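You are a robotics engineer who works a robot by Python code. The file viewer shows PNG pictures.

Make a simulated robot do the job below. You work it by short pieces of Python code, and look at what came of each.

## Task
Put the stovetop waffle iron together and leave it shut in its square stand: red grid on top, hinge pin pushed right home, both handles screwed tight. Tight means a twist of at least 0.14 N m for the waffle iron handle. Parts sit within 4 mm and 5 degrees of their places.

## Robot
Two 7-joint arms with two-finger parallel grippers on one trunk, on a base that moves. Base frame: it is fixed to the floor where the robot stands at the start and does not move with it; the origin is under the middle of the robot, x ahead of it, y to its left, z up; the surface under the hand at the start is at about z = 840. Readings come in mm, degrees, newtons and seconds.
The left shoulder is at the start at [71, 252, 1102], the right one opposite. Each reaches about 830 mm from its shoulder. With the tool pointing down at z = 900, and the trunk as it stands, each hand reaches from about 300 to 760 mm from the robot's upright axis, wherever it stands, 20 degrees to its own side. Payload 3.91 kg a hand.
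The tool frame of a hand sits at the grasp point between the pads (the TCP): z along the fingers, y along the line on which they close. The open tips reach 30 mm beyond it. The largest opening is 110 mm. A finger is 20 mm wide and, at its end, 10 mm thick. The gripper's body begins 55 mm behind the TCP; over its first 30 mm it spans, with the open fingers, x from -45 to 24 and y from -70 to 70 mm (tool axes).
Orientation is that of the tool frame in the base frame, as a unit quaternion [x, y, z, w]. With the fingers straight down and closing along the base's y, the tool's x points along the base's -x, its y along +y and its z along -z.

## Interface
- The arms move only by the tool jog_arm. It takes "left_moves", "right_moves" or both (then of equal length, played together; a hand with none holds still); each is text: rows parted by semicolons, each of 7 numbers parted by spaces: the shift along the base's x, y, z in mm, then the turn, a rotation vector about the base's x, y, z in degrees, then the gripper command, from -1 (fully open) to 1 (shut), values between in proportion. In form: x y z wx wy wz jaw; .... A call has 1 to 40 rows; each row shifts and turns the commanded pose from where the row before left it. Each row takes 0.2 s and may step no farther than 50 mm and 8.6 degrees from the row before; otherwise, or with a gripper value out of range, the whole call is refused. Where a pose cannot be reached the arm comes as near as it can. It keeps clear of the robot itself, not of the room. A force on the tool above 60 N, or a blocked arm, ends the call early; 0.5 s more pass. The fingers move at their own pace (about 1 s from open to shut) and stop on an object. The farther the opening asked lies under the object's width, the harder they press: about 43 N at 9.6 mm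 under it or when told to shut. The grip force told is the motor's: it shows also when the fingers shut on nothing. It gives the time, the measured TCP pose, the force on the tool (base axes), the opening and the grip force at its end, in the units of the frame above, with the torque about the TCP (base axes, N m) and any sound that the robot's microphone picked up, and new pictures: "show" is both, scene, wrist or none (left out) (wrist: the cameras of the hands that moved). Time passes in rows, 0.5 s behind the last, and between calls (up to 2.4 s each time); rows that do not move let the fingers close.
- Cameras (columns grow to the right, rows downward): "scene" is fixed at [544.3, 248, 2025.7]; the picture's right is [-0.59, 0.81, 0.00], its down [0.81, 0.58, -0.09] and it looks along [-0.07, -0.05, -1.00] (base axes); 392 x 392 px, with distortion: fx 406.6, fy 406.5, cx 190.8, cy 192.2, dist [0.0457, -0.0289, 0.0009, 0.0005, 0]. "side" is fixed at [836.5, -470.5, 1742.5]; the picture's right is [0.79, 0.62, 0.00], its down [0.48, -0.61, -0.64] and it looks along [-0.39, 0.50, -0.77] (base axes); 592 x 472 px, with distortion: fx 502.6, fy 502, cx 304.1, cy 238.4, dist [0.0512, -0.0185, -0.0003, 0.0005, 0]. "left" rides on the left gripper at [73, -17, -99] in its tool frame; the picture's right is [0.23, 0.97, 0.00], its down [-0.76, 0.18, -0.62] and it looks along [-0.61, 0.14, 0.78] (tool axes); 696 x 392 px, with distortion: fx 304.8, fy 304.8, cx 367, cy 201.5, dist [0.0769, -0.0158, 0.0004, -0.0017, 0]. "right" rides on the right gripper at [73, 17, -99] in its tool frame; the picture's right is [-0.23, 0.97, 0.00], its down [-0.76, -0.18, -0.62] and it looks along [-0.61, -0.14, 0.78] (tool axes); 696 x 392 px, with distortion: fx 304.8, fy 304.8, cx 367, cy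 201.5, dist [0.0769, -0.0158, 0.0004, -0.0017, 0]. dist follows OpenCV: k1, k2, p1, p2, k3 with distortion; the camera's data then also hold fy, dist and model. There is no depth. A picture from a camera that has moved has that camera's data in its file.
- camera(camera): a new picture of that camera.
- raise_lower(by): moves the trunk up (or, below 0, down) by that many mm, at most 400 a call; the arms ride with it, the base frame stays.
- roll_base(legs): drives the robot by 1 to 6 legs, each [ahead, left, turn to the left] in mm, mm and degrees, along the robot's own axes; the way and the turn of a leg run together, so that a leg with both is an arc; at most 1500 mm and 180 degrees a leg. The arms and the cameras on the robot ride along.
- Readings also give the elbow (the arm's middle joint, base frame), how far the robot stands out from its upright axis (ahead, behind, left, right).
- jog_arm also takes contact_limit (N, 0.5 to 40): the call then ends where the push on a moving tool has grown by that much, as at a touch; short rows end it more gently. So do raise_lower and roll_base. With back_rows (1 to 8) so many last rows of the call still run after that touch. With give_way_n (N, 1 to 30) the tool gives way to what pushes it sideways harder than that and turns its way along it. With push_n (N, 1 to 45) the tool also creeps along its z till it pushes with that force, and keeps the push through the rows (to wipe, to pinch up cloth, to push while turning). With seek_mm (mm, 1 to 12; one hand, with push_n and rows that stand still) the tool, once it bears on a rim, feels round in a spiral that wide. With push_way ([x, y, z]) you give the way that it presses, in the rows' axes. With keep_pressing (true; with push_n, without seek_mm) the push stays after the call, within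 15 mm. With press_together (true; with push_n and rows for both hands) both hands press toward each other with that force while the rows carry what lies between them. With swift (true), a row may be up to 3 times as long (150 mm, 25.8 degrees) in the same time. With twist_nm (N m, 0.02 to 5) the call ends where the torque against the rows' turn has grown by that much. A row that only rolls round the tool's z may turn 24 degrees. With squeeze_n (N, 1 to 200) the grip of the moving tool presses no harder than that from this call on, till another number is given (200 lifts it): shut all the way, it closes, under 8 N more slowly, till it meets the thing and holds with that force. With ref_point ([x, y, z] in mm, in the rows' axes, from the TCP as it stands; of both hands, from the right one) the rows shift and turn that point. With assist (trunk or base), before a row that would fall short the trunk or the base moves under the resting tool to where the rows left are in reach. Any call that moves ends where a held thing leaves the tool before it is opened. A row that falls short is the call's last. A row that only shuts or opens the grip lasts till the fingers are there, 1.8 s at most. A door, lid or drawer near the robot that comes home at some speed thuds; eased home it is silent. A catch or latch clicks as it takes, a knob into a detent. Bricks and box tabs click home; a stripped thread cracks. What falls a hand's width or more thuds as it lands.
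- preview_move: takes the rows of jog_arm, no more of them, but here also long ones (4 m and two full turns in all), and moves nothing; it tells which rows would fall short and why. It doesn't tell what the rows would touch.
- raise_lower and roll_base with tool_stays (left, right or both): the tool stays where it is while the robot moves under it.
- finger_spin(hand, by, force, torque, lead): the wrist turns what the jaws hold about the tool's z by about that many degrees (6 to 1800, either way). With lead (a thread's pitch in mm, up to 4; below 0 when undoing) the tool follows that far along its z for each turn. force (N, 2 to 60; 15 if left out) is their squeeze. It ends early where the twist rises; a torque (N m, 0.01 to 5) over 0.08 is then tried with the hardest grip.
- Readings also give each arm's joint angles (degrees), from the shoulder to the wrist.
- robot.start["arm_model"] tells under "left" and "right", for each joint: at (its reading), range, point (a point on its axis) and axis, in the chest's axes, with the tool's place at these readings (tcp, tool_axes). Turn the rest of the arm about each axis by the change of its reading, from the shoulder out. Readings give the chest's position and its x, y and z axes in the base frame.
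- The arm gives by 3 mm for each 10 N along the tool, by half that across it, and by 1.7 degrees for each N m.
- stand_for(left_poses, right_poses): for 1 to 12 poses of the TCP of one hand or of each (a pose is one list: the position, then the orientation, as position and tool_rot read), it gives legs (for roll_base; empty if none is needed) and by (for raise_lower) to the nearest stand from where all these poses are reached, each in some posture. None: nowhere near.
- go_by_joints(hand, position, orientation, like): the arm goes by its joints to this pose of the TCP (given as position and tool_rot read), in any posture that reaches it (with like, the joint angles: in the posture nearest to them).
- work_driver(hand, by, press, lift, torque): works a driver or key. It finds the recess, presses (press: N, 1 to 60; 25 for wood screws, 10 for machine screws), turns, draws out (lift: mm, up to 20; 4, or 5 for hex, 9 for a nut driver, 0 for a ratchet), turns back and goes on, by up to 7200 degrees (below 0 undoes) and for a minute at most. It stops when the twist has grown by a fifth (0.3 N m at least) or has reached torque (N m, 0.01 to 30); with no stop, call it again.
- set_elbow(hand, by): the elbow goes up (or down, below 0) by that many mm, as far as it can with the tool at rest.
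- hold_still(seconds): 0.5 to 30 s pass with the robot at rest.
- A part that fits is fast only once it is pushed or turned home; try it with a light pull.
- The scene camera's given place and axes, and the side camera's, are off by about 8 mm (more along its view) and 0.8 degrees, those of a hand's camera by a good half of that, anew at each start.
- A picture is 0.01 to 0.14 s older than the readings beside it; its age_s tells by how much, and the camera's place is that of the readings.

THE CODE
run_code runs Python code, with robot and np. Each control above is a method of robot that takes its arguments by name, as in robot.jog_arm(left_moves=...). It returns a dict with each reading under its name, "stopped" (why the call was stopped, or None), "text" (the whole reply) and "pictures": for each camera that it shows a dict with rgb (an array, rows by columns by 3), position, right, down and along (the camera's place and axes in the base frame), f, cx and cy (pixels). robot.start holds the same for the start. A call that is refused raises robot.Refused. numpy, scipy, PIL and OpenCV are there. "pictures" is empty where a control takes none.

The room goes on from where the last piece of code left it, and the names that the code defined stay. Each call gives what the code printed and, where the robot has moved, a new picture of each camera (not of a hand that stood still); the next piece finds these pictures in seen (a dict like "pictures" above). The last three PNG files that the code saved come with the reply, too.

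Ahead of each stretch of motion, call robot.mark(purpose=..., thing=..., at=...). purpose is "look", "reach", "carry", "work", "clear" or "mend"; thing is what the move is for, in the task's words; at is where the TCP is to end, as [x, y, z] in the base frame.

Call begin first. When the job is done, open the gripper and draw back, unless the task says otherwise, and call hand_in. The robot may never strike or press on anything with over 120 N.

Request:
begin()

```text
The code runs in /workdir/runs/start0.
clock: 0.0
left_position: [364.4, 360.9, 1197.7]
left_tool_rot: [0.0, 1.0, 0.0, -0.001]
left_ft_force: [0.4, 0.1, -0.1]
left_torque: [-0.01, 0.0, -0.01]
left_finger_gap: 109.9
left_grasp_force: 0.1
left_joint angles: [15.2, 119.1, 49.8, 108.3, -50.9, 108.2, -138.6]
left_elbow: [135.5, 531.5, 1269.5]
right_position: [432.2, 0.0, 1171.0]
right_tool_rot: [0.0, 1.0, 0.0, 0.0]
right_ft_force: [-0.1, -0.2, -1.0]
right_torque: [0.03, -0.01, -0.01]
right_finger_gap: 110.3
right_grasp_force: 0.2
right_joint angles: [139.6, 8.4, -69.3, 85.6, 109.7, -113.8, 85.1]
right_elbow: [379.2, -273.4, 1225.2]
trunk travel left (down, up): [-366.0, 148.0]
robot x, y, heading: [1.7, 1.3, -0.2]
stands out: [482.0, 302.0, 610.0, 342.0]
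chest position: [52.6, -0.2, 1112.2]
chest axes: [[0.8693, 0.0, -0.4943], [0.0, 1.0, 0.0], [0.4943, 0.0, 0.8693]]
at 0 s; pictures: scene, right, left, side
```

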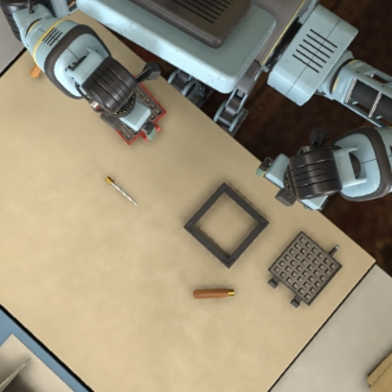

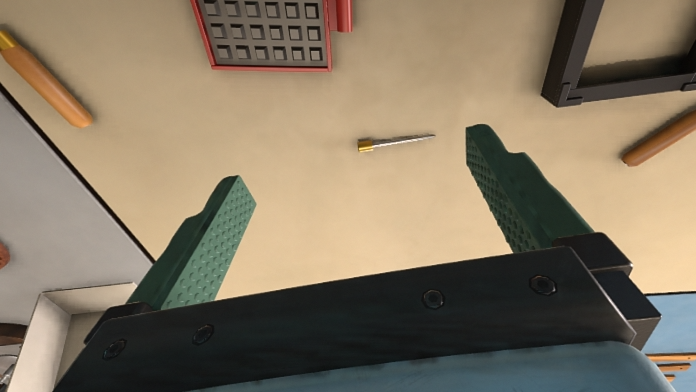

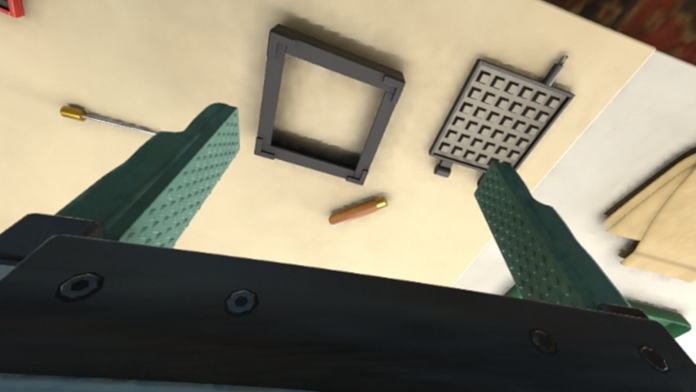

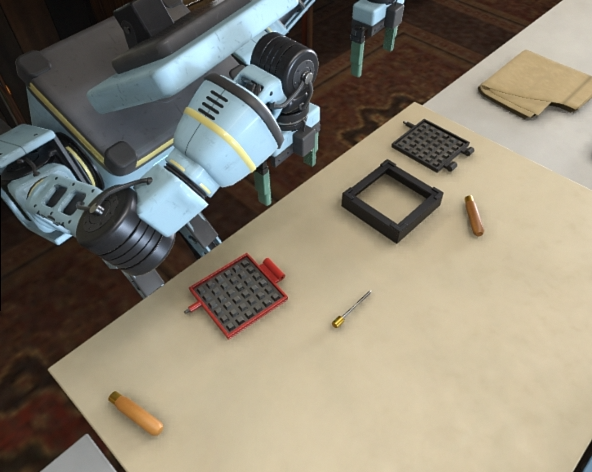

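```python
import cv2, numpy as np
from PIL import Image
print(robot.start.keys())
P=robot.start['pictures']
for k,v in P.items():
    print(k,{a:(b if a!='rgb' else b.shape) for a,b in v.items()})
print(robot.start['arm_model'])
def crop(p,x0,y0,x1,y1,s,name):
    im=p['rgb'][y0:y1,x0:x1]
    im=cv2.resize(im,None,fx=s,fy=s,interpolation=cv2.INTER_CUBIC)
    Image.fromarray(im).save(name)
crop(P['side'],320,100,500,260,6,'a.png')
crop(P['side'],170,230,390,360,5,'b.png')
crop(P['left'],230,10,600,240,3,'c.png')
```

```text
dict_keys(['stopped', 'text', 'clock', 'left_position', 'left_tool_rot', 'left_ft_force', 'left_torque', 'left_finger_gap', 'left_grasp_force', 'left_joint angles', 'left_elbow', 'right_position', 'right_tool_rot', 'right_ft_force', 'right_torque', 'right_finger_gap', 'right_grasp_force', 'right_joint angles', 'right_elbow', 'trunk travel left (down, up)', 'robot x, y, heading', 'stands out', 'chest position', 'chest axes', 'pictures', 'arm_model'])
scene {'position': array([ 544.3,  248. , 2025.7]), 'right': array([-0.5851,  0.8109,  0.    ]), 'down': array([ 0.8079,  0.5829, -0.0869]), 'along': array([-0.0705, -0.0508, -0.9962]), 'f': 406.6, 'cx': 190.8, 'cy': 192.2, 'fy': 406.5, 'dist': array([ 0.0457, -0.0289,  0.0009,  0.0005,  0.    ]), 'model': 'radial', 'age_s': 0.066, 'rgb': (392, 392, 3)}
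right {'position': array([ 357.7,   19.3, 1267.7]), 'right': array([ 2.280e-01,  9.737e-01, -2.000e-04]), 'down': array([ 0.7614, -0.1781,  0.6234]), 'along': array([ 0.6069, -0.1423, -0.7819]), 'f': 304.8, 'cx': 367.0, 'cy': 201.5, 'fy': 304.8, 'dist': array([ 0.0769, -0.0158,  0.0004, -0.0017,  0.    ]), 'model': 'radial', 'age_s': 0.03, 'rgb': (392, 696, 3)}
left {'position': array([ 292. ,  343.6, 1294.5]), 'right': array([-0.2286,  0.9735, -0.0017]), 'down': array([0.7606, 0.1797, 0.6238]), 'along': array([ 0.6076,  0.1413, -0.7816]), 'f': 304.8, 'cx': 367.0, 'cy': 201.5, 'fy': 304.8, 'dist': array([ 0.0769, -0.0158,  0.0004, -0.0017,  0.    ]), 'model': 'radial', 'age_s': 0.027, 'rgb': (392, 696, 3)}
side {'position': array([ 836.5, -470.5, 1742.5]), 'right': array([0.7872, 0.6166, 0.    ]), 'down': array([ 0.4751, -0.6066, -0.6375]), 'along': array([-0.3931,  0.5018, -0.7705]), 'f': 502.6, 'cx': 304.1, 'cy': 238.4, 'fy': 502.0, 'dist': array([ 0.0512, -0.0185, -0.0003,  0.0005,  0.    ]), 'model': 'radial', 'age_s': 0.103, 'rgb': (472, 592, 3)}
{'left': {'at': [15.22, 119.13, 49.76, 108.26, -50.85, 108.22, -138.64], 'range': [[-66.0, 170.0], [-23.0, 147.0], [-147.0, 147.0], [2.0, 144.0], [-164.0, 164.0], [-115.0, 115.0], [-172.0, 172.0]], 'point': [[20.0, 182.0, 0.0], [20.0, 252.0, 0.0], [7.2, 339.2, 46.9], [-9.1, 531.6, 180.7], [37.3, 491.4, 263.2], [134.6, 360.4, 393.7], [161.8, 360.4, 345.9]], 'axis': [[0.0, -1.0, 0.0], [0.9649, 0.0, 0.2625], [0.1278, -0.8735, -0.4697], [0.8847, 0.3144, -0.3441], [-0.4657, 0.6266, -0.6249], [0.5734, 0.7515, 0.3263], [-0.4947, 0.0001, 0.8691]], 'slides': [False, False, False, False, False, False, False], 'tcp': [228.6, 360.4, 228.6], 'tool_axes': [[-0.8691, -0.0014, -0.4947], [-0.0012, 1.0, -0.0008], [0.4947, -0.0001, -0.8691]]},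 'right': {'at': [139.62, 8.36, -69.28, 85.6, 109.69, -113.84, 85.12], 'range': [[-66.0, 170.0], [-23.0, 147.0], [-147.0, 147.0], [2.0, 144.0], [-164.0, 164.0], [-115.0, 115.0], [-172.0, 172.0]], 'point': [[20.0, -182.0, 0.0], [20.0, -252.0, 0.0], [84.0, -266.5, 75.2], [227.9, -272.6, 260.8], [234.5, -189.5, 320.9], [207.0, 0.9, 402.3], [234.2, 0.9, 354.5]], 'axis': [[0.0, -1.0, 0.0], [0.7618, 0.0, -0.6478], [0.641, -0.1453, 0.7537], [-0.7458, -0.3501, 0.5668], [-0.1317, 0.9115, 0.3897], [0.8661, -0.0854, 0.4925], [0.4943, -0.0004, -0.8693]], 'slides': [False, False, False, False, False, False, False], 'tcp': [300.9, 0.8, 237.1], 'tool_axes': [[-0.8693, 0.0004, -0.4943], [0.0005, 1.0, -0.0002], [0.4943, -0.0004, -0.8693]]}}
at 0 s; pictures: a.png, b.png, c.png
```

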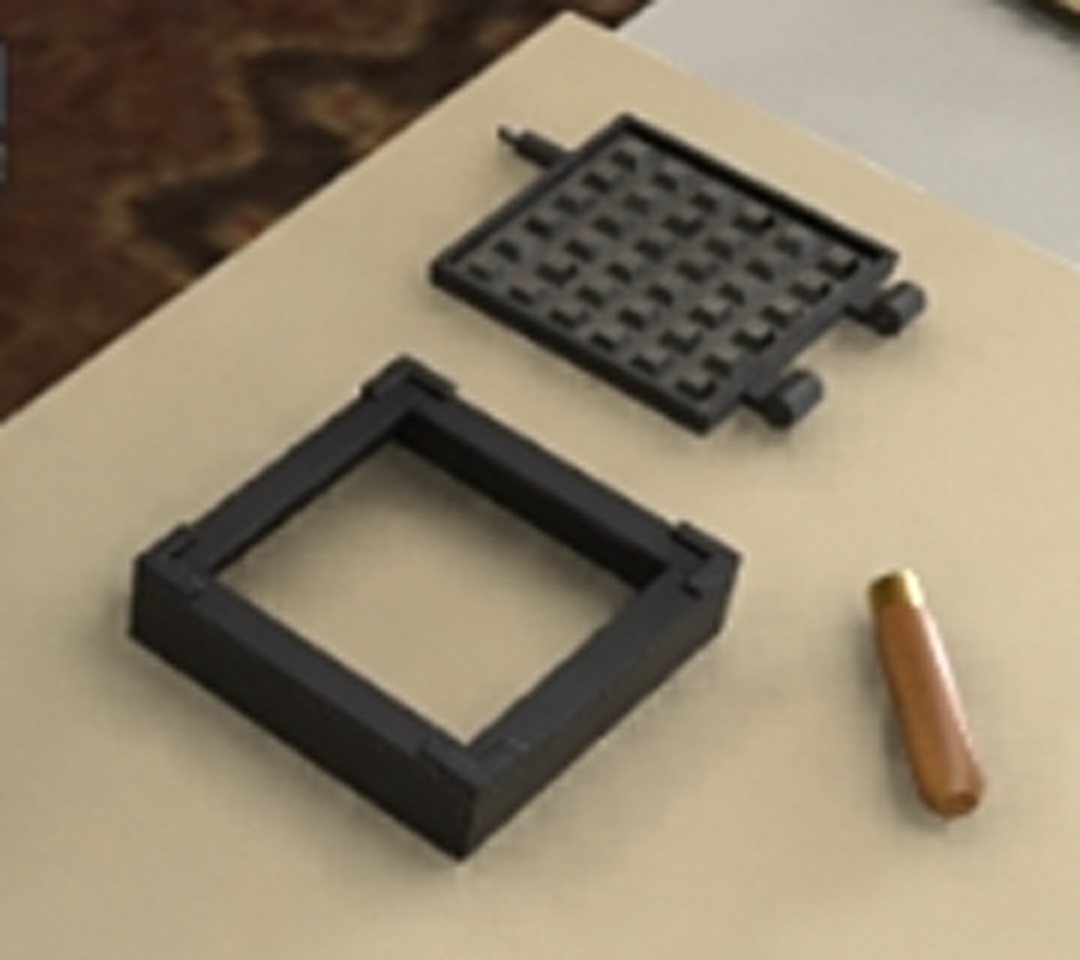

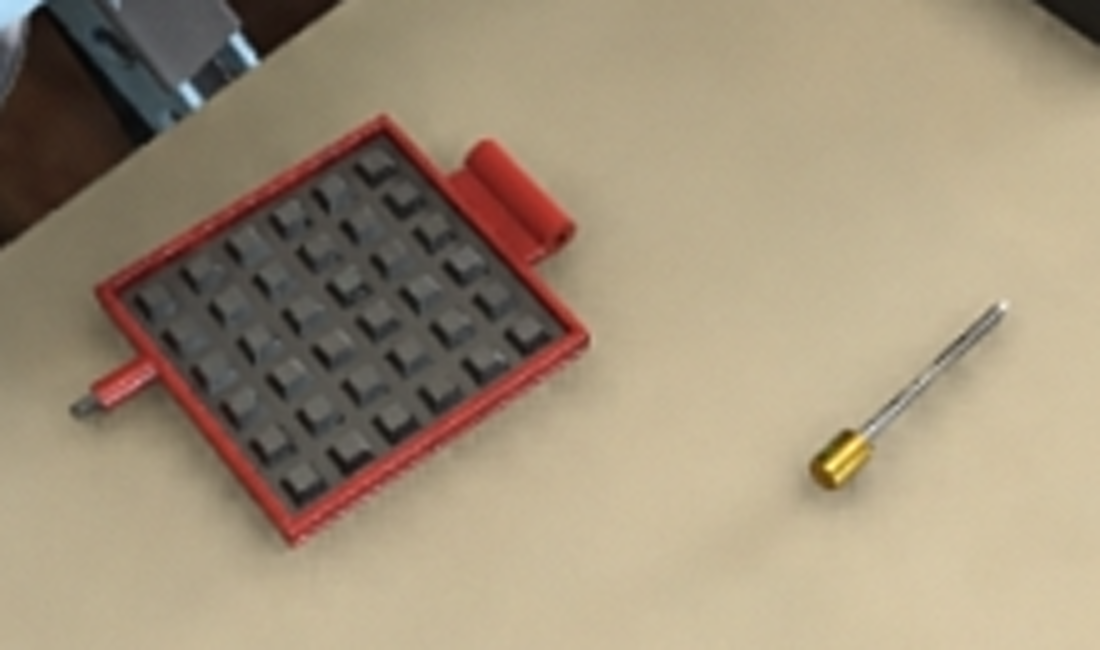

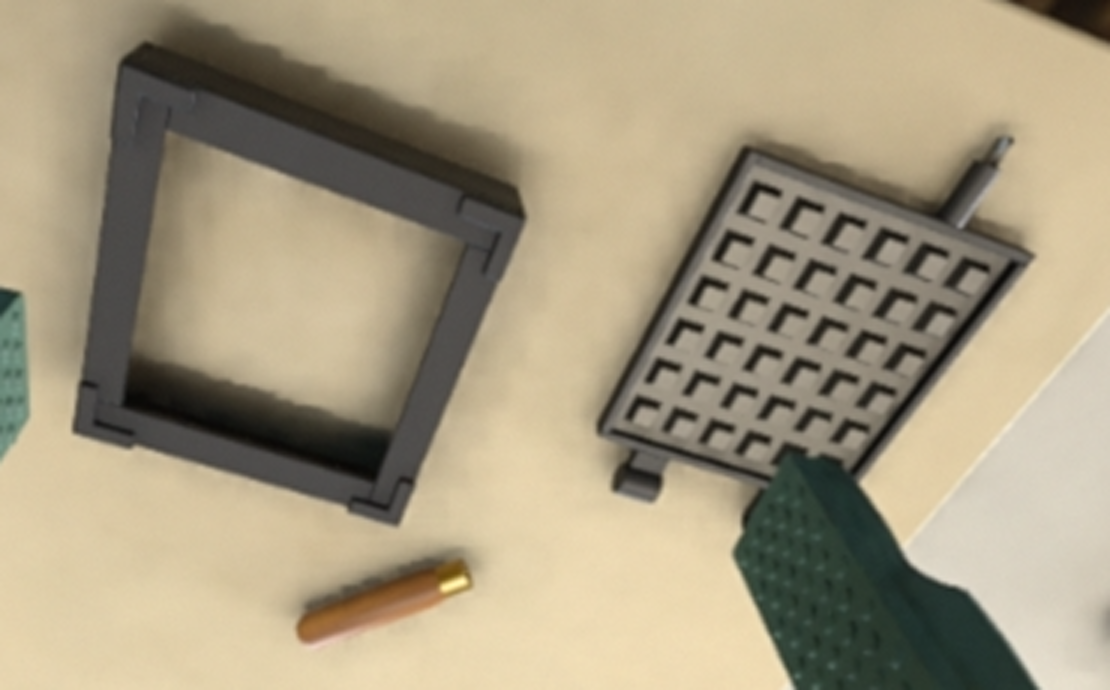

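```python
crop(P['scene'],170,165,360,325,6,'a.png')
crop(P['right'],170,0,460,170,4,'b.png')
crop(P['right'],0,0,200,150,5,'c.png')
```

```text
at 0 s; pictures: a.png, b.png, c.png
```

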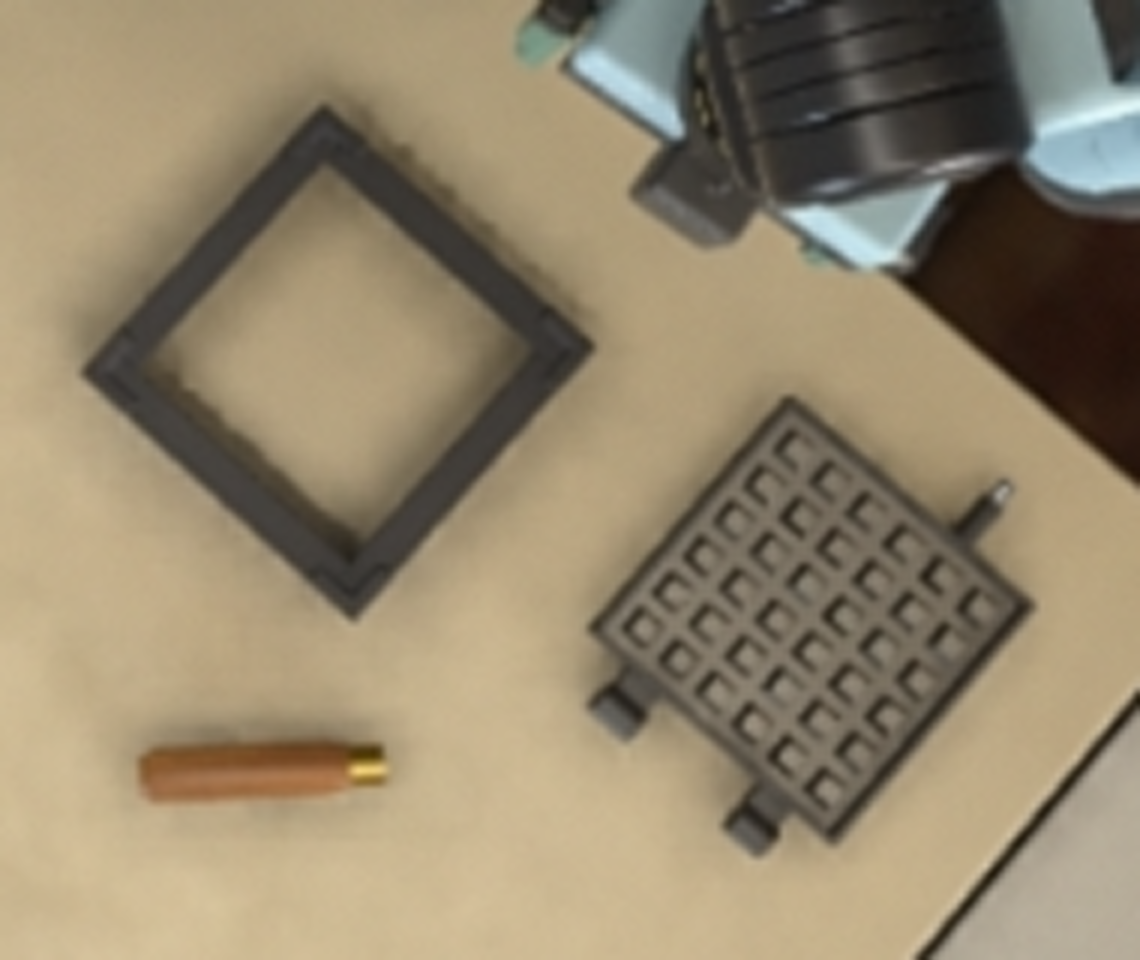

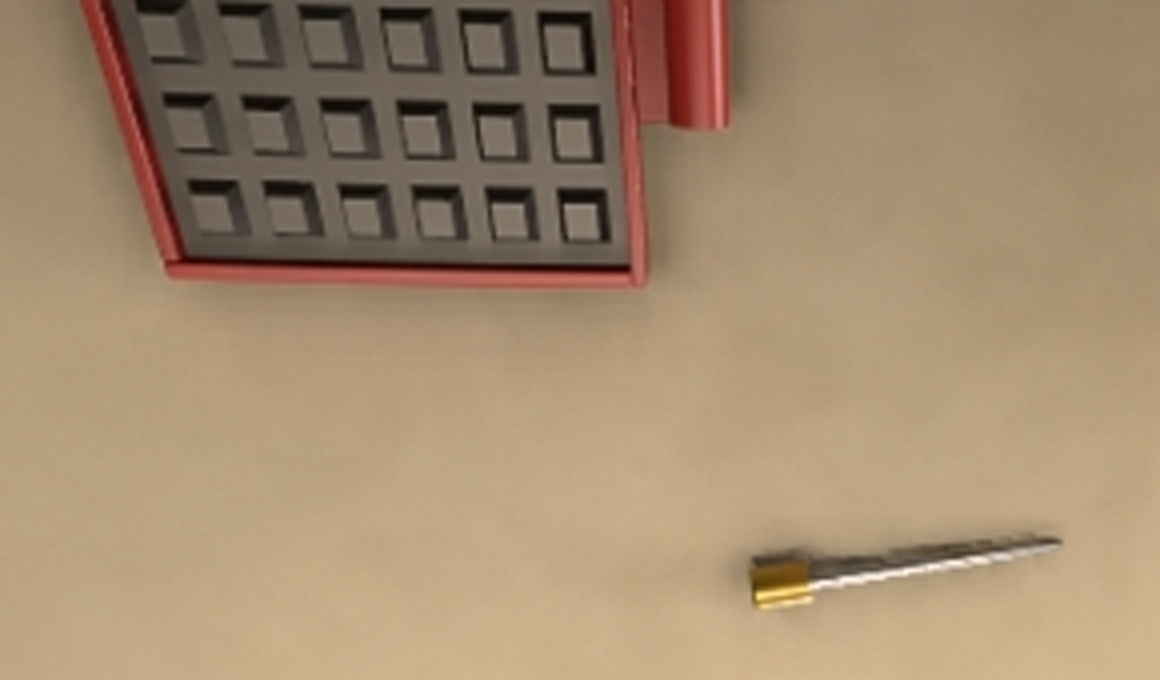

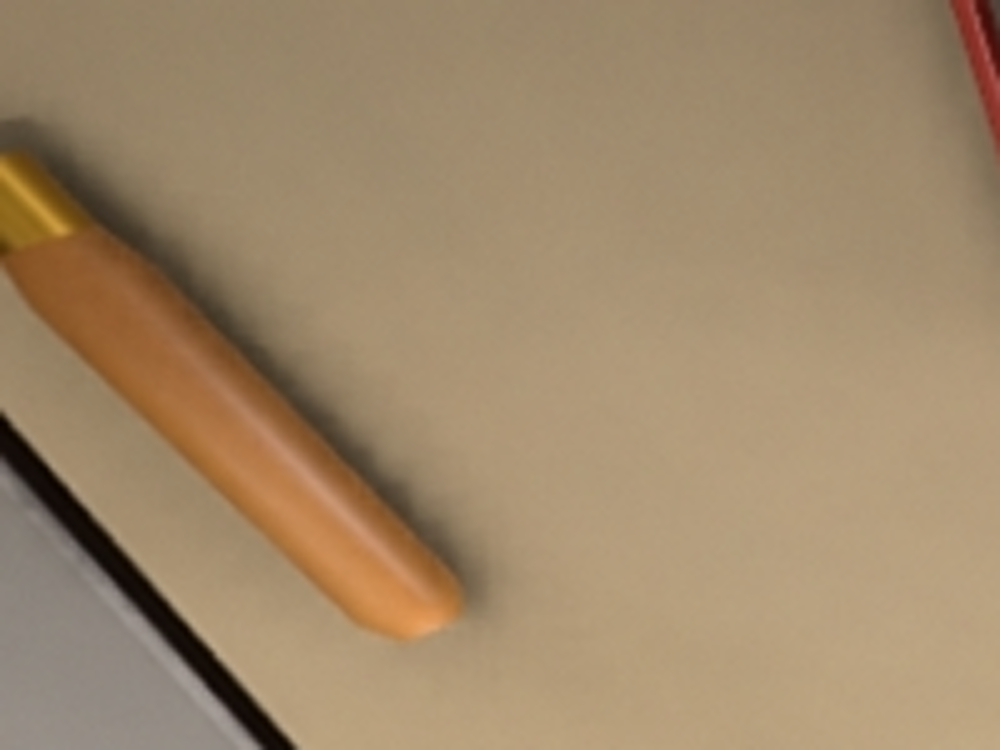

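```python
from scipy.spatial.transform import Rotation as Rot
from scipy.optimize import least_squares
np.set_printoptions(precision=2,suppress=True,linewidth=150)
def Kof(p): return np.array([[p['f'],0,p['cx']],[0,p['fy'],p['cy']],[0,0,1.]])
def Rof(p):
    R=np.array([p['right'],p['down'],p['along']]).T
    u,s,vt=np.linalg.svd(R); return u@vt
def ray(p,uv):
    n=cv2.undistortPoints(np.array([[uv]],float),Kof(p),np.array(p['dist'],float))[0,0]
    d=Rof(p)@np.array([n[0],n[1],1]); return np.array(p['position'],float),d/np.linalg.norm(d)
def onz(p,uv,z):
    o,d=ray(p,uv); return o+d*(z-o[2])/d[2]
def proj(p,X):
    X=np.atleast_2d(np.array(X,float)); c=(X-p['position'])@Rof(p)
    x=c[:,0]/c[:,2];y=c[:,1]/c[:,2];r2=x*x+y*y;k1,k2,p1,p2,k3=p['dist']
    f=1+k1*r2+k2*r2*r2
    xd=x*f+2*p1*x*y+p2*(r2+2*x*x); yd=y*f+p1*(r2+2*y*y)+2*p2*x*y
    return np.c_[p['f']*xd+p['cx'],p['fy']*yd+p['cy']]
def tri(obs):
    A=np.zeros((3,3));b=np.zeros(3)
    for p,uv in obs:
        o,d=ray(p,uv);M=np.eye(3)-np.outer(d,d);A+=M;b+=M@o
    X=np.linalg.solve(A,b)
    return X,[np.round(proj(p,X)[0]-uv,1) for p,uv in obs]
def U(x0,y0,s): return lambda a,b:((a+.5)/s-.5+x0,(b+.5)/s-.5+y0)
sc=U(170,165,6);sd=U(320,100,6);lf=U(230,10,3);sd2=U(170,230,5);rt=U(170,0,4);rt2=U(0,0,5)
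OB={
'S--':{'scene':sc(325,104),'side':sd(136,558),'left':lf(121,64)},
'S-+':{'scene':sc(595,346),'side':sd(404,354),'left':lf(525,214)},
'S++':{'scene':sc(353,620),'side':sd(741,556),'left':lf(399,525)},
'S+-':{'scene':sc(82,372),'side':sd(474,785),'left':lf(74,431)},
'Sb--':{'side':sd(128,633),'left':lf(146,42)},
'B--':{'scene':sc(789,395),'side':sd(432,264),'left':lf(749,148)},
'B-+':{'scene':sc(1035,605),'side':sd(626,113),'left':lf(1034,256)},
'B++':{'scene':sc(834,842),'side':sd(899,256)},
'B+-':{'scene':sc(588,628),'side':sd(706,418),'left':lf(599,431)},
'Btip':{'scene':sc(1008,484),'side':sd(501,132),'left':lf(1008,138)},
'H1f':{'scene':sc(388,765),'side':sd(891,578),'left':lf(469,573)},
'H1e':{'scene':sc(140,775),'side':sd(958,802),'left':lf(299,633)},
'Ptip':{'side':sd2(1007,302),'right':rt(1062,543),'scene':(137,205)},
'Phead':{'side':sd2(826,474),'right':rt(753,587),'scene':(107,179),'left':(61,110.5)},
'R+-':{'side':sd2(291,533),'right':rt(167,272)},
'R++':{'side':sd2(590,334),'right':rt(646,284),'left':(19,16)},
'H2e':{'side':(160,432),'right':rt2(435,620),'scene':(33,77)},
}
for k,o in OB.items():
    print(k,*tri([(P[c],uv) for c,uv in o.items()]))
```

```text
S-- [386.82 249.84 892.13] [array([0.4, 0.4]), array([-0.1,  0.1]), array([-1.3, -0.4])]
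S-+ [404.64 417.1  891.18] [array([0.9, 0.3]), array([-0.6,  0.2]), array([-1.4,  1. ])]
S++ [573.26 399.08 890.68] [array([0.8, 0.7]), array([-0.1, -0. ]), array([-1.6, -0.4])]
S+- [554.05 230.97 891.81] [array([0.5, 0.4]), array([0.2, 0.1]), array([-1.3, -0.4])]
Sb-- [386.22 250.85 848.27] [array([ 0.2, -0. ]), array([-0.2, -0.4])]
B-- [366.   509.17 859.75] [array([0.9, 0.3]), array([-0.6,  0.1]), array([-1.8,  1.2])]
B-+ [380.53 655.98 861.66] [array([0.7, 0.4]), array([-0.5, -0.1]), array([-1.9,  0.7])]
B++ [527.31 640.08 860.7 ] [array([-0.1,  0.7]), array([-0.7, -0.1])]
B+- [511.57 495.25 858.91] [array([1. , 0.6]), array([-0.5,  0.1]), array([-1.7,  0.3])]
Btip [339.45 616.09 855.91] [array([0.7, 0.1]), array([-0.1, -0.1]), array([-2.2,  0.5])]
H1f [618.3  453.28 862.51] [array([0.5, 0.3]), array([-0.1,  0.1]), array([-0.8, -0. ])]
H1e [691.18 361.78 860.85] [array([0.1, 0.5]), array([-0.3, -0.1]), array([-0.4, -0.1])]
Ptip [581.92  78.94 853.95] [array([-1.2,  1.6]), array([ 6.2, -0.4]), array([-1.4, -1.1])]
Phead [571.01 -35.73 857.79] [array([-1.1,  1.2]), array([ 5.9, -0.5]), array([-1.3, -1.4]), array([-0.8,  0.2])]
R+- [ 424.14 -187.8   868.69] [array([-1.2, -0.1]), array([2. , 1.2])]
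R++ [456.53 -43.66 858.06] [array([-0.8,  1.8]), array([ 5. , -3.3]), array([-6. ,  0.7])]
H2e [ 456.68 -387.54  861.61] [array([-0.5, -0.8]), array([4.5, 0.3]), array([-0.9, -1. ])]
at 0 s; pictures: none, as the robot has not moved
```

```python
for uv in [(48,370),(418,102),(250,224)]: print('side edge',onz(P['side'],uv,846))
for uv in [(375,261),(320,212),(160,77)]: print('scene edge',onz(P['scene'],uv,846))
def pose(r,h): return np.array(r[h+'_position'],float),Rot.from_quat(r[h+'_tool_rot'])
def show(p,name,box=None,s=2,pts=None,lines=None,gamma=1.0):
    H,W=p['rgb'].shape[:2]
    x0,y0,x1,y1=box or (0,0,W,H)
    im=p['rgb'][y0:y1,x0:x1]
    if gamma!=1: im=(255*(im/255.)**gamma).astype(np.uint8)
    im=cv2.resize(im,None,fx=s,fy=s,interpolation=cv2.INTER_CUBIC).copy()
    f=lambda X:((proj(p,X)-[x0,y0]+.5)*s-.5)
    if pts is not None:
        for q in f(pts): cv2.circle(im,(int(round(q[0])),int(round(q[1]))),3,(255,0,255),-1)
    for L in (lines or []):
        L=np.array(L,float); D=np.vstack([np.linspace(a,b,8) for a,b in zip(L[:-1],L[1:])])
        cv2.polylines(im,[np.round(f(D)*16).astype(np.int32)],False,(0,255,255),1,cv2.LINE_AA,4)
    Image.fromarray(im).save(name)
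for h,n in (('left','a.png'),('right','b.png')):
    t,R=pose(robot.start,h)
    print(h,R.inv().apply(P[h]['position']-t),R.inv().as_matrix()@Rof(P[h]))
    L=[t+R.apply([[10,y,-30],[10,y,30],[-10,y,30],[-10,y,-30]]) for y in (-55,55)]
    show(P[h],n,(40,80,660,340),2.5,lines=L,gamma=.7)
```

```text
side edge [ 198.18 -437.05  846.  ]
side edge [320.96 734.55 846.  ]
side edge [250.83  69.24 846.  ]
scene edge [313.57 727.14 846.  ]
scene edge [289.11 523.7  846.  ]
scene edge [235.22 -88.09 846.  ]
left [ 72.59 -17.3  -96.66] [[ 0.23 -0.76 -0.61]
 [ 0.97  0.18  0.14]
 [ 0.   -0.63  0.78]]
right [ 74.5  19.3 -96.7] [[-0.23 -0.76 -0.61]
 [ 0.97 -0.18 -0.14]
 [ 0.   -0.62  0.78]]
at 0 s; pictures: a.png, b.png
```

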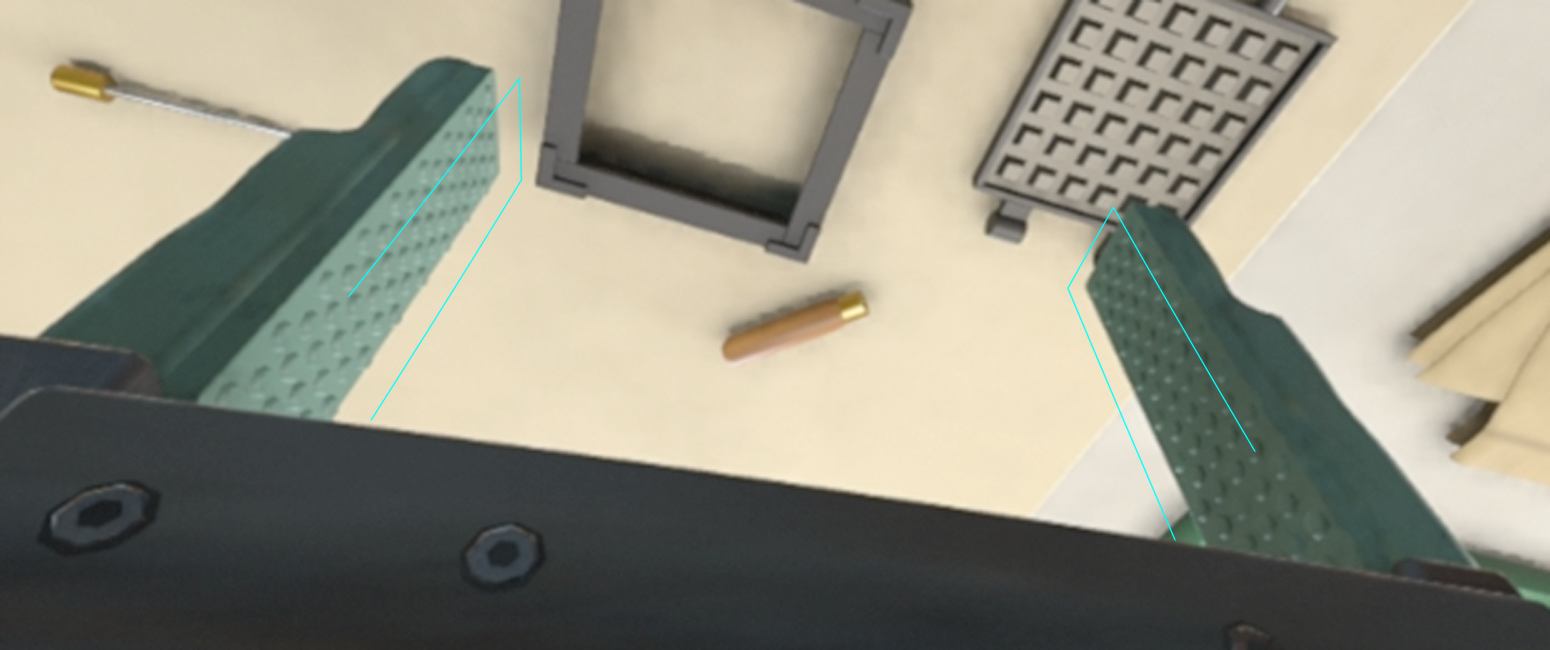

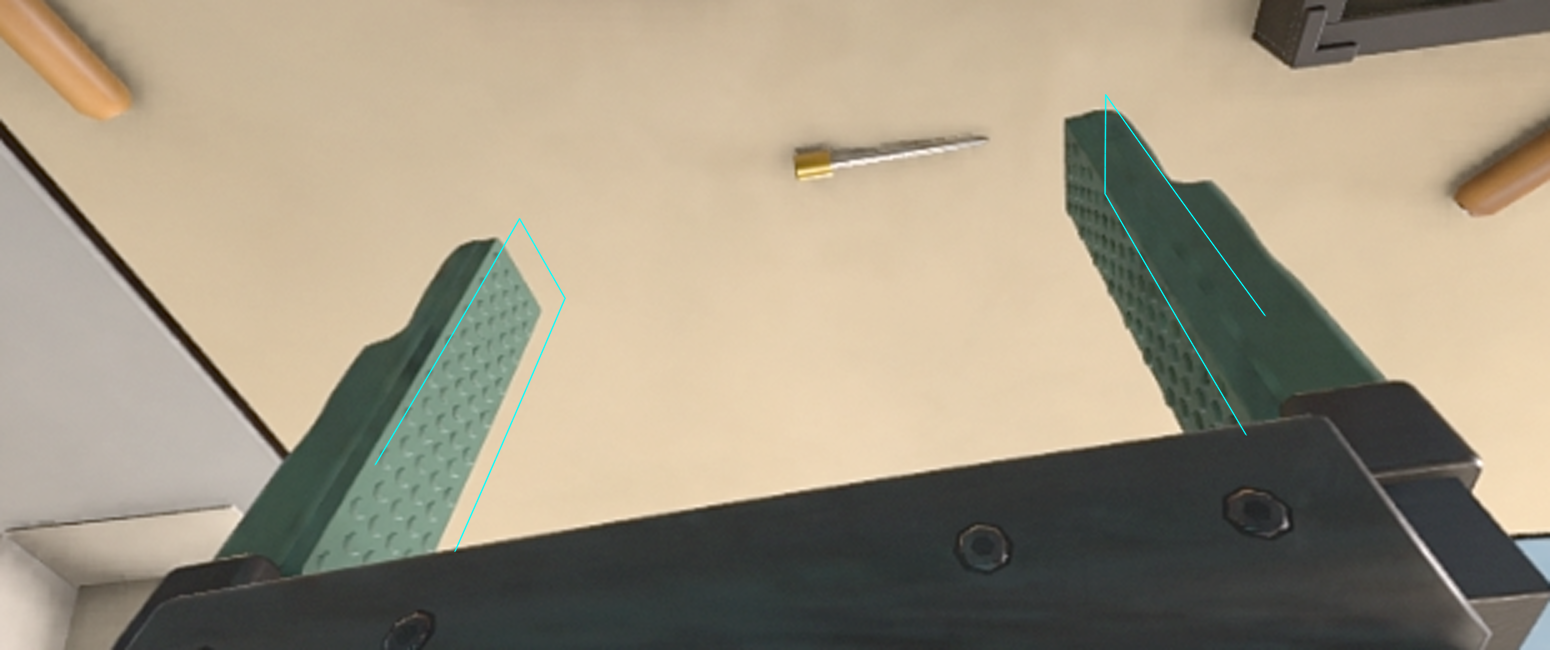

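```python
r=robot.camera(camera='left'); print(r['text']); print(r['pictures']['left']['position'])
r=robot.camera(camera='right'); print(r['text']); print(r['pictures']['right']['position'])
fc=U(40,80,2.5)
OB['S+-']['right']=fc(1293,68); OB['Sb+-']={'right':fc(1253,37),'side':sd(462,860)}; OB['H1e']['right']=fc(1462,205)
OB['T+']={'side':(415,101.5),'scene':(375.5,261),'left':(654,48)}
del OB['R++']['left']
FING={'left':[((10,-55,30),fc(495,69)),((-10,-55,30),fc(498,173)),((10,55,30),fc(1132,199)),((-10,55,30),fc(1087,283))],
'right':[((10,-55,30),fc(497,238)),((-10,-55,30),fc(541,312)),((10,55,30),fc(1065,118)),((-10,55,30),fc(1066,209))]}
def corr(p,c):
    q=dict(p);R=Rof(p);q['position']=np.array(p['position'])+R@c[:3];R2=R@Rot.from_rotvec(np.radians(c[3:])).as_matrix()
    q['right'],q['down'],q['along']=R2.T;return q
cams=['scene','side','left','right'];keys=list(OB)
X0=np.array([tri([(P[c],uv) for c,uv in OB[k].items()])[0] for k in keys])
def res(x):
    C={c:corr(P[c],x[6*i:6*i+6]) for i,c in enumerate(cams)};X=x[24:].reshape(-1,3);o=[]
    for k,Xi in zip(keys,X):
        for c,uv in OB[k].items(): o+=list((proj(C[c],Xi)[0]-uv)/.6)
    for h in FING:
        t,R=pose(robot.start,h)
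        for Xt,uv in FING[h]: o+=list((proj(C[h],t+R.apply(Xt))[0]-uv)/1.2)
    for i,c in enumerate(cams):
        s=[6,6,12,.6,.6,.6] if i<2 else [4,4,6,.4,.4,.4]
        o+=list(x[6*i:6*i+6]/s)
    return np.array(o)
s=least_squares(res,np.r_[np.zeros(24),X0.ravel()],loss='soft_l1')
print(s.cost,s.x[:24].reshape(4,6))
CC={c:s.x[6*i:6*i+6] for i,c in enumerate(cams)}
C0={c:corr(P[c],CC[c]) for c in cams}
W=dict(zip(keys,s.x[24:].reshape(-1,3)))
for k in keys: print(k,W[k],[np.round(proj(C0[c],W[k])[0]-uv,1) for c,uv in OB[k].items()])
for h in FING:
    t,R=pose(robot.start,h);print(h,R.inv().apply(C0[h]['position']-t),[proj(C0[h],t+R.apply(Xt))[0]-uv for Xt,uv in FING[h]])
```

```text
taken
[ 292.   343.6 1294.5]
taken
[ 357.7   19.3 1267.7]
17.22524106437034 [[  0.54   2.36 -13.74  -0.19  -0.07   0.51]
 [ -0.37   1.43  -9.93  -0.45   0.15   0.35]
 [ -0.3    0.13   9.31   0.14   0.06   0.36]
 [  3.77  -3.09  -3.9   -0.05   0.68   0.26]]
S-- [391.92 252.39 879.2 ] [array([-0.4,  0.5]), array([ 0.1, -0.2]), array([-0. , -0.2])]
S-+ [410.27 422.53 875.61] [array([-0.1, -0.1]), array([-0.6,  0.2]), array([0.2, 0.2])]
S++ [582.38 403.59 876.05] [array([0.2, 0.3]), array([ 0.3, -0.2]), array([-0.3, -0.3])]
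S+- [561.92 232.38 878.73] [array([0.1, 0.3]), array([0.6, 0.1]), array([-0.5,  0.3]), array([-0. , -1.1])]
Sb-- [391.65 252.28 834.34] [array([0.3, 0. ]), array([-0. , -0.1])]
B-- [371.37 518.2  840.89] [array([ 0., -0.]), array([-0.4,  0.1]), array([0.1, 0.2])]
B-+ [387.46 670.19 841.4 ] [array([0. , 0.3]), array([ 0.1, -0.4]), array([-0.2, -0.2])]
B++ [536.38 654.65 838.52] [array([-0.1,  0.2]), array([-0.2, -0. ])]
B+- [520.26 502.72 841.87] [array([0.4, 0.1]), array([-0., -0.]), array([-0.2, -0. ])]
Btip [345.17 629.73 835.23] [array([0.1, 0.1]), array([ 0.5, -0.3]), array([-0.2, -0.2])]
H1f [628.67 458.31 846.79] [array([-0.1, -0.4]), array([0.3, 0. ]), array([ 0.1, -0. ])]
H1e [701.89 364.75 845.22] [array([-0. , -0.2]), array([-0.2,  0.1]), array([ 0.4, -0.1]), array([-0. ,  0.4])]
Ptip [587.96  83.06 838.57] [array([-0. ,  0.2]), array([0.1, 0.1]), array([ 0.3, -0.2])]
Phead [575.7  -36.01 844.32] [array([-0.5,  0. ]), array([0.2, 0.2]), array([-0.2, -0.9]), array([0.2, 0.1])]
R+- [ 424.05 -189.26  848.66] [array([-0.3, -0. ]), array([0.1, 0.1])]
R++ [459.62 -42.98 847.15] [array([ 0.1, -0. ]), array([-0., -0.])]
H2e [ 457.39 -395.94  845.21] [array([0.1, 0. ]), array([-0.1, -0.1]), array([-0.2,  0.1])]
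Sb+- [562.69 231.97 834.72] [array([-0., -0.]), array([ 0., -0.])]
T+ [316.24 748.65 819.07] [array([-0.2,  0.8]), array([-0.1, -0.3]), array([0.3, 0.3])]
left [ 66.75 -16.25 -89.47] [array([-0.01, -2.28]), array([0.7 , 0.34]), array([0.47, 0.14]), array([-1.38,  1.3 ])]
right [ 78.37  24.08 -97.82] [array([-0.35, -0.67]), array([0.53, 0.37]), array([-0.36, -0.36]), array([0.17, 0.72])]
at 0 s; pictures: none, as the robot has not moved
```

```python
LEV=[['S--','S-+','S++','S+-'],['B--','B-+','B++','B+-','R+-','R++'],['Sb--','Sb+-','T+'],['H1f','H1e','H2e']]
def res2(x):
    o=list(res(x));X=dict(zip(keys,x[24:].reshape(-1,3)))
    for g in LEV:
        z=np.array([X[k][2] for k in g]);o+=list((z-z.mean())/.5)
    o.append((X['Sb--'][2]-840)/3)
    return np.array(o)
s=least_squares(res2,s.x,loss='soft_l1')
print(s.cost,s.x[:24].reshape(4,6))
CC={c:s.x[6*i:6*i+6] for i,c in enumerate(cams)}
C0={c:corr(P[c],CC[c]) for c in cams}
W=dict(zip(keys,s.x[24:].reshape(-1,3)))
for k in keys: print(k,W[k],[np.round(proj(C0[c],W[k])[0]-uv,1) for c,uv in OB[k].items()])
for h in FING:
    t,R=pose(robot.start,h);print(h,R.inv().apply(C0[h]['position']-t),[proj(C0[h],t+R.apply(Xt))[0]-uv for Xt,uv in FING[h]])
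zt=W['B--'][2]
for n,uv in dict(Rmm=sd2(95,291),Rmp=sd2(385,114),Rpp=sd2(590,334),Rpm=sd2(291,533),b1=sd2(480,150),b2=sd2(562,236)).items(): print(n,onz(C0['side'],uv,zt))
for n,uv in dict(tip=sd2(72,411),sh=sd2(98,394),root=sd2(152,368)).items(): print(n,onz(C0['side'],uv,zt-6))
print('H2f',onz(C0['side'],(110,394),zt))
```

```text
25.37621515837484 [[ 3.74  3.4  -7.73 -0.09 -0.18  0.34]
 [-0.87  8.36 -4.58  0.02  0.15  0.2 ]
 [-0.27  0.17  9.28  0.15  0.02  0.47]
 [ 3.14 -2.78 -4.18  0.05  0.91  0.16]]
S-- [390.98 252.91 881.07] [array([-0.2,  0.7]), array([0.5, 0.2]), array([-0. , -0.4])]
S-+ [408.83 421.33 880.97] [array([ 0.2, -0. ]), array([-0.4,  0. ]), array([-0. ,  0.2])]
S++ [579.31 402.45 880.93] [array([0.3, 0.2]), array([ 0.2, -0.4]), array([-0.5, -0.1])]
S+- [559.86 232.69 881.01] [array([0.1, 0.4]), array([0.7, 0.2]), array([-0.6,  0.2]), array([ 0. , -0.9])]
Sb-- [390.59 253.02 837.27] [array([0.6, 0.1]), array([-0. , -0.2])]
B-- [370.25 514.94 849.2 ] [array([ 0.3, -0. ]), array([-0.3, -0.2]), array([-0.1,  0.2])]
B-+ [386.33 664.78 849.3 ] [array([0. , 0.4]), array([0.1, 0. ]), array([-0.1, -0.2])]
B++ [533.86 648.3  849.2 ] [array([-0.3,  0.3]), array([-0.3, -0.4])]
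B+- [517.28 499.97 849.15] [array([0.5, 0. ]), array([-0.2, -0.3]), array([-0.4,  0.2])]
Btip [344.6  624.11 844.66] [array([0.1, 0.1]), array([ 0.5, -0.3]), array([-0.2, -0.2])]
H1f [626.18 457.57 848.64] [array([-0.1, -0.1]), array([0.4, 0.9]), array([ 0.3, -0.5])]
H1e [698.28 364.48 848.5 ] [array([-0. , -0.2]), array([-0.3,  0.1]), array([ 0.6, -0.2]), array([-0. ,  0.6])]
Ptip [585.94  84.05 840.93] [array([0. , 0.2]), array([0.1, 0.1]), array([ 0.3, -0.3])]
Phead [573.95 -34.58 846.15] [array([-0.6,  0. ]), array([ 0.1, -0.1]), array([-0.2, -1.1]), array([0.2, 0.4])]
R+- [ 423.98 -187.84  849.38] [array([-0.4,  0.4]), array([ 0.3, -0.1])]
R++ [458.77 -41.88 849.26] [array([0., 0.]), array([-0., -0.])]
H2e [ 457.96 -392.15  848.26] [array([ 0.1, -0.5]), array([-0.2,  0.3]), array([-0.2,  0.1])]
Sb+- [560.32 232.3  837.2 ] [array([ 0., -0.]), array([0. , 0.2])]
T+ [316.77 734.56 837.05] [array([-0.7,  0. ]), array([-1. , -1.1]), array([0.5, 1. ])]
left [ 66.74 -16.22 -89.52] [array([ 0.01, -2.01]), array([0.81, 0.58]), array([ 0.55, -0.13]), array([-1.24,  1.08])]
right [ 78.43  23.45 -98.23] [array([-0.21, -0.99]), array([0.5 , 0.13]), array([-0.43, -0.06]), array([-0.04,  0.92])]
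Rmm [ 278.69 -153.62  849.2 ]
Rmp [311.78  -7.11 849.2 ]
Rpp [458.59 -41.81 849.2 ]
Rpm [ 423.82 -186.69  849.2 ]
b1 [358.8    3.61 849.2 ]
b2 [417.33 -10.16 849.2 ]
tip [ 310.82 -198.74  843.2 ]
sh [ 313.32 -186.52  843.2 ]
root [ 321.89 -163.95  843.2 ]
H2f [ 335.55 -402.15  849.2 ]
at 0 s; pictures: none, as the robot has not moved
```

```python
from scipy.spatial.transform import Slerp
from scipy.ndimage import gaussian_filter1d
DOWN=Rot.from_quat([0,1,0,0])
def Rz(a): return Rot.from_euler('z',a,degrees=True)
def Rv(v,a): v=np.array(v,float);return Rot.from_rotvec(np.radians(a)*v/np.linalg.norm(v))
ST={'r':robot.start}; JAW={'left':110.,'right':110.}; LOG=[]
def cur(h): return pose(ST['r'],h)
def jw(g): return float(np.clip(1-g/55.,-1,1))
def dense(h,wps,start=None,blend=12):
    # wps: (pos,rot,gap); None keeps the last; corners are rounded
    p,R=start or cur(h);g=JAW[h];Ps=[p];Qs=[R.as_quat()];Gs=[g]
    for w in wps:
        p2=p if w[0] is None else np.array(w[0],float);R2=R if w[1] is None else w[1];g2=g if len(w)<3 or w[2] is None else w[2]
        rv=(R2*R.inv()).as_rotvec();L=max(np.linalg.norm(p2-p),np.degrees(np.linalg.norm(rv))*5.5,1);n=int(np.ceil(L*2))
        for t in np.arange(1,n+1)/n:
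            q=(Rot.from_rotvec(rv*t)*R).as_quat()
            Ps.append(p+(p2-p)*t);Qs.append(q if q@Qs[-1]>0 else -q);Gs.append(g+(g2-g)*t)
        p,R,g=p2,R2,g2
    A=np.c_[np.array(Ps),np.array(Qs),Gs]
    if len(wps)>1 and blend:
        k=int(blend*2*4)+1;B=np.vstack([2*A[0]-A[1:k+1][::-1],A,2*A[-1]-A[-k-1:-1][::-1]]);m=(len(B)-len(A))//2
        B=gaussian_filter1d(B,blend*2,axis=0,mode='nearest')[m:m+len(A)];B[0]=A[0];B[-1]=A[-1];A=B
    return A
def prof(n):
    r=min(3,n/2);t=np.arange(n)+.5;v=np.minimum(1,np.minimum(t,n-t)/r);return np.r_[0,np.cumsum(v)/v.sum()]
def rows(A,n):
    s=prof(n)*(len(A)-1);B=np.array([np.interp(s,np.arange(len(A)),A[:,j]) for j in range(8)]).T
    Rs=Rot.from_quat(B[:,3:7]);o=[]
    for i in range(n): o.append(list(B[i+1,:3]-B[i,:3])+list(np.degrees((Rs[i+1]*Rs[i].inv()).as_rotvec()))+[jw(B[i+1,7])])
    return o
def txt(o): return '; '.join(' '.join('%.3f'%v for v in r) for r in o)
def rep(r,hs=('left','right')):
    if r.get('stopped'): print('STOPPED:',r['stopped'])
    for h in hs:
        p,R=pose(r,h);M=R.as_matrix()
        print(h,p,'z',np.round(M[:,2],3).tolist(),'y',np.round(M[:,1],3).tolist(),'F',r[h+'_ft_force'],'T',r[h+'_torque'],'gap',r[h+'_finger_gap'],r[h+'_grasp_force'],'q',r[h+'_joint angles'])
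def plan(left=None,right=None,step=42,hold=0,blend=12):
    D={h:dense(h,w,blend=blend) for h,w in (('left',left),('right',right)) if w}
    L=max(len(A)-1 for A in D.values())/2;n=1
    while np.diff(prof(n)).max()*L>step: n+=1
    return {h:rows(A,n)+[[0]*6+[jw(A[-1,7])]]*hold for h,A in D.items()},D
def go(left=None,right=None,step=42,hold=0,blend=12,preview=False,**kw):
    O,D=plan(left,right,step,hold,blend)
    a={h+'_moves':txt(o) for h,o in O.items()}
    if preview: print(len(list(O.values())[0]),'rows:',robot.preview_move(**a)['text']);return
    r=robot.jog_arm(**a,**kw);ST['r']=r
    for h in D: JAW[h]=D[h][-1,7]
    rep(r,list(D));return r
def grip(h,g,n=1,**kw):
    r=robot.jog_arm(**{h+'_moves':txt([[0]*6+[jw(g)]]*n)},**kw);ST['r']=r;JAW[h]=g;rep(r,[h]);return r
PICS={}
def snap(name,cs=('left','right','side','scene')):
    PICS[name]={c:robot.camera(camera=c)['pictures'][c] for c in cs};PICS[name]['r']=ST['r'];return PICS[name]
PICS['start']=dict(P,r=robot.start)
w=[([368,621,945],Rz(-6)*DOWN,50)]
go(left=w,preview=True)
robot.mark(purpose='reach',thing='black grid',at=[368,621,872])
r=go(left=w);print(r['text'])
s1=snap('preB');show(s1['left'],'a.png',s=2,gamma=.7)
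```

```text
12 rows: left hand would fall short: row 9, 10, 11, 12 (row 9: joint 7 at its end (1 is at the shoulder); short by 29.0 mm and 1.0 degrees; another posture of the arm reaches the last pose; with assist the robot looks for a place from which the rows are in reach)
left [ 368.   556.1 1002.6] z [-0.002, 0.0, -1.0] y [0.078, 0.997, -0.0] F [-0.5, -0.3, -0.3] T [0.01, -0.01, 0.03] gap 60.1 0.0 q [3.4, 83.6, 47.3, 105.7, -90.1, 111.8, -172.5]
clock: 2.5
left_position: [368.0, 556.1, 1002.6]
left_tool_rot: [0.039, 0.999, 0.0, -0.001]
left_ft_force: [-0.5, -0.3, -0.3]
left_torque: [0.01, -0.01, 0.03]
left_finger_gap: 60.1
left_grasp_force: 0.0
left_joint angles: [3.4, 83.6, 47.3, 105.7, -90.1, 111.8, -172.5]
left_elbow: [82.3, 584.5, 1078.2]
left hand out of reach, approached as far as the arm can: row 9 (row 9: joint 7 at its end (1 is at the shoulder); short by 25.0 mm and 1.0 degrees)
right_position: [432.2, 0.1, 1170.9]
right_tool_rot: [0.0, 1.0, 0.0, 0.0]
right_ft_force: [-0.2, -0.2, -0.1]
right_torque: [0.02, 0.01, -0.01]
right_finger_gap: 110.3
right_grasp_force: 0.0
right_joint angles: [139.6, 8.4, -69.3, 85.6, 109.7, -113.8, 85.1]
right_elbow: [379.2, -273.4, 1225.2]
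left joints allow a turn about the tool's z of: [0.0, -340.0]
trunk travel left (down, up): [-366.0, 148.0]
robot x, y, heading: [1.7, 1.3, -0.2]
stands out: [482.0, 302.0, 645.0, 342.0]
chest position: [52.6, -0.2, 1112.6]
chest axes: [[0.8695, 0.0, -0.4939], [0.0, 1.0, 0.0], [0.4939, 0.0, 0.8695]]
at 3 s; pictures: scene, left, side, a.png
```

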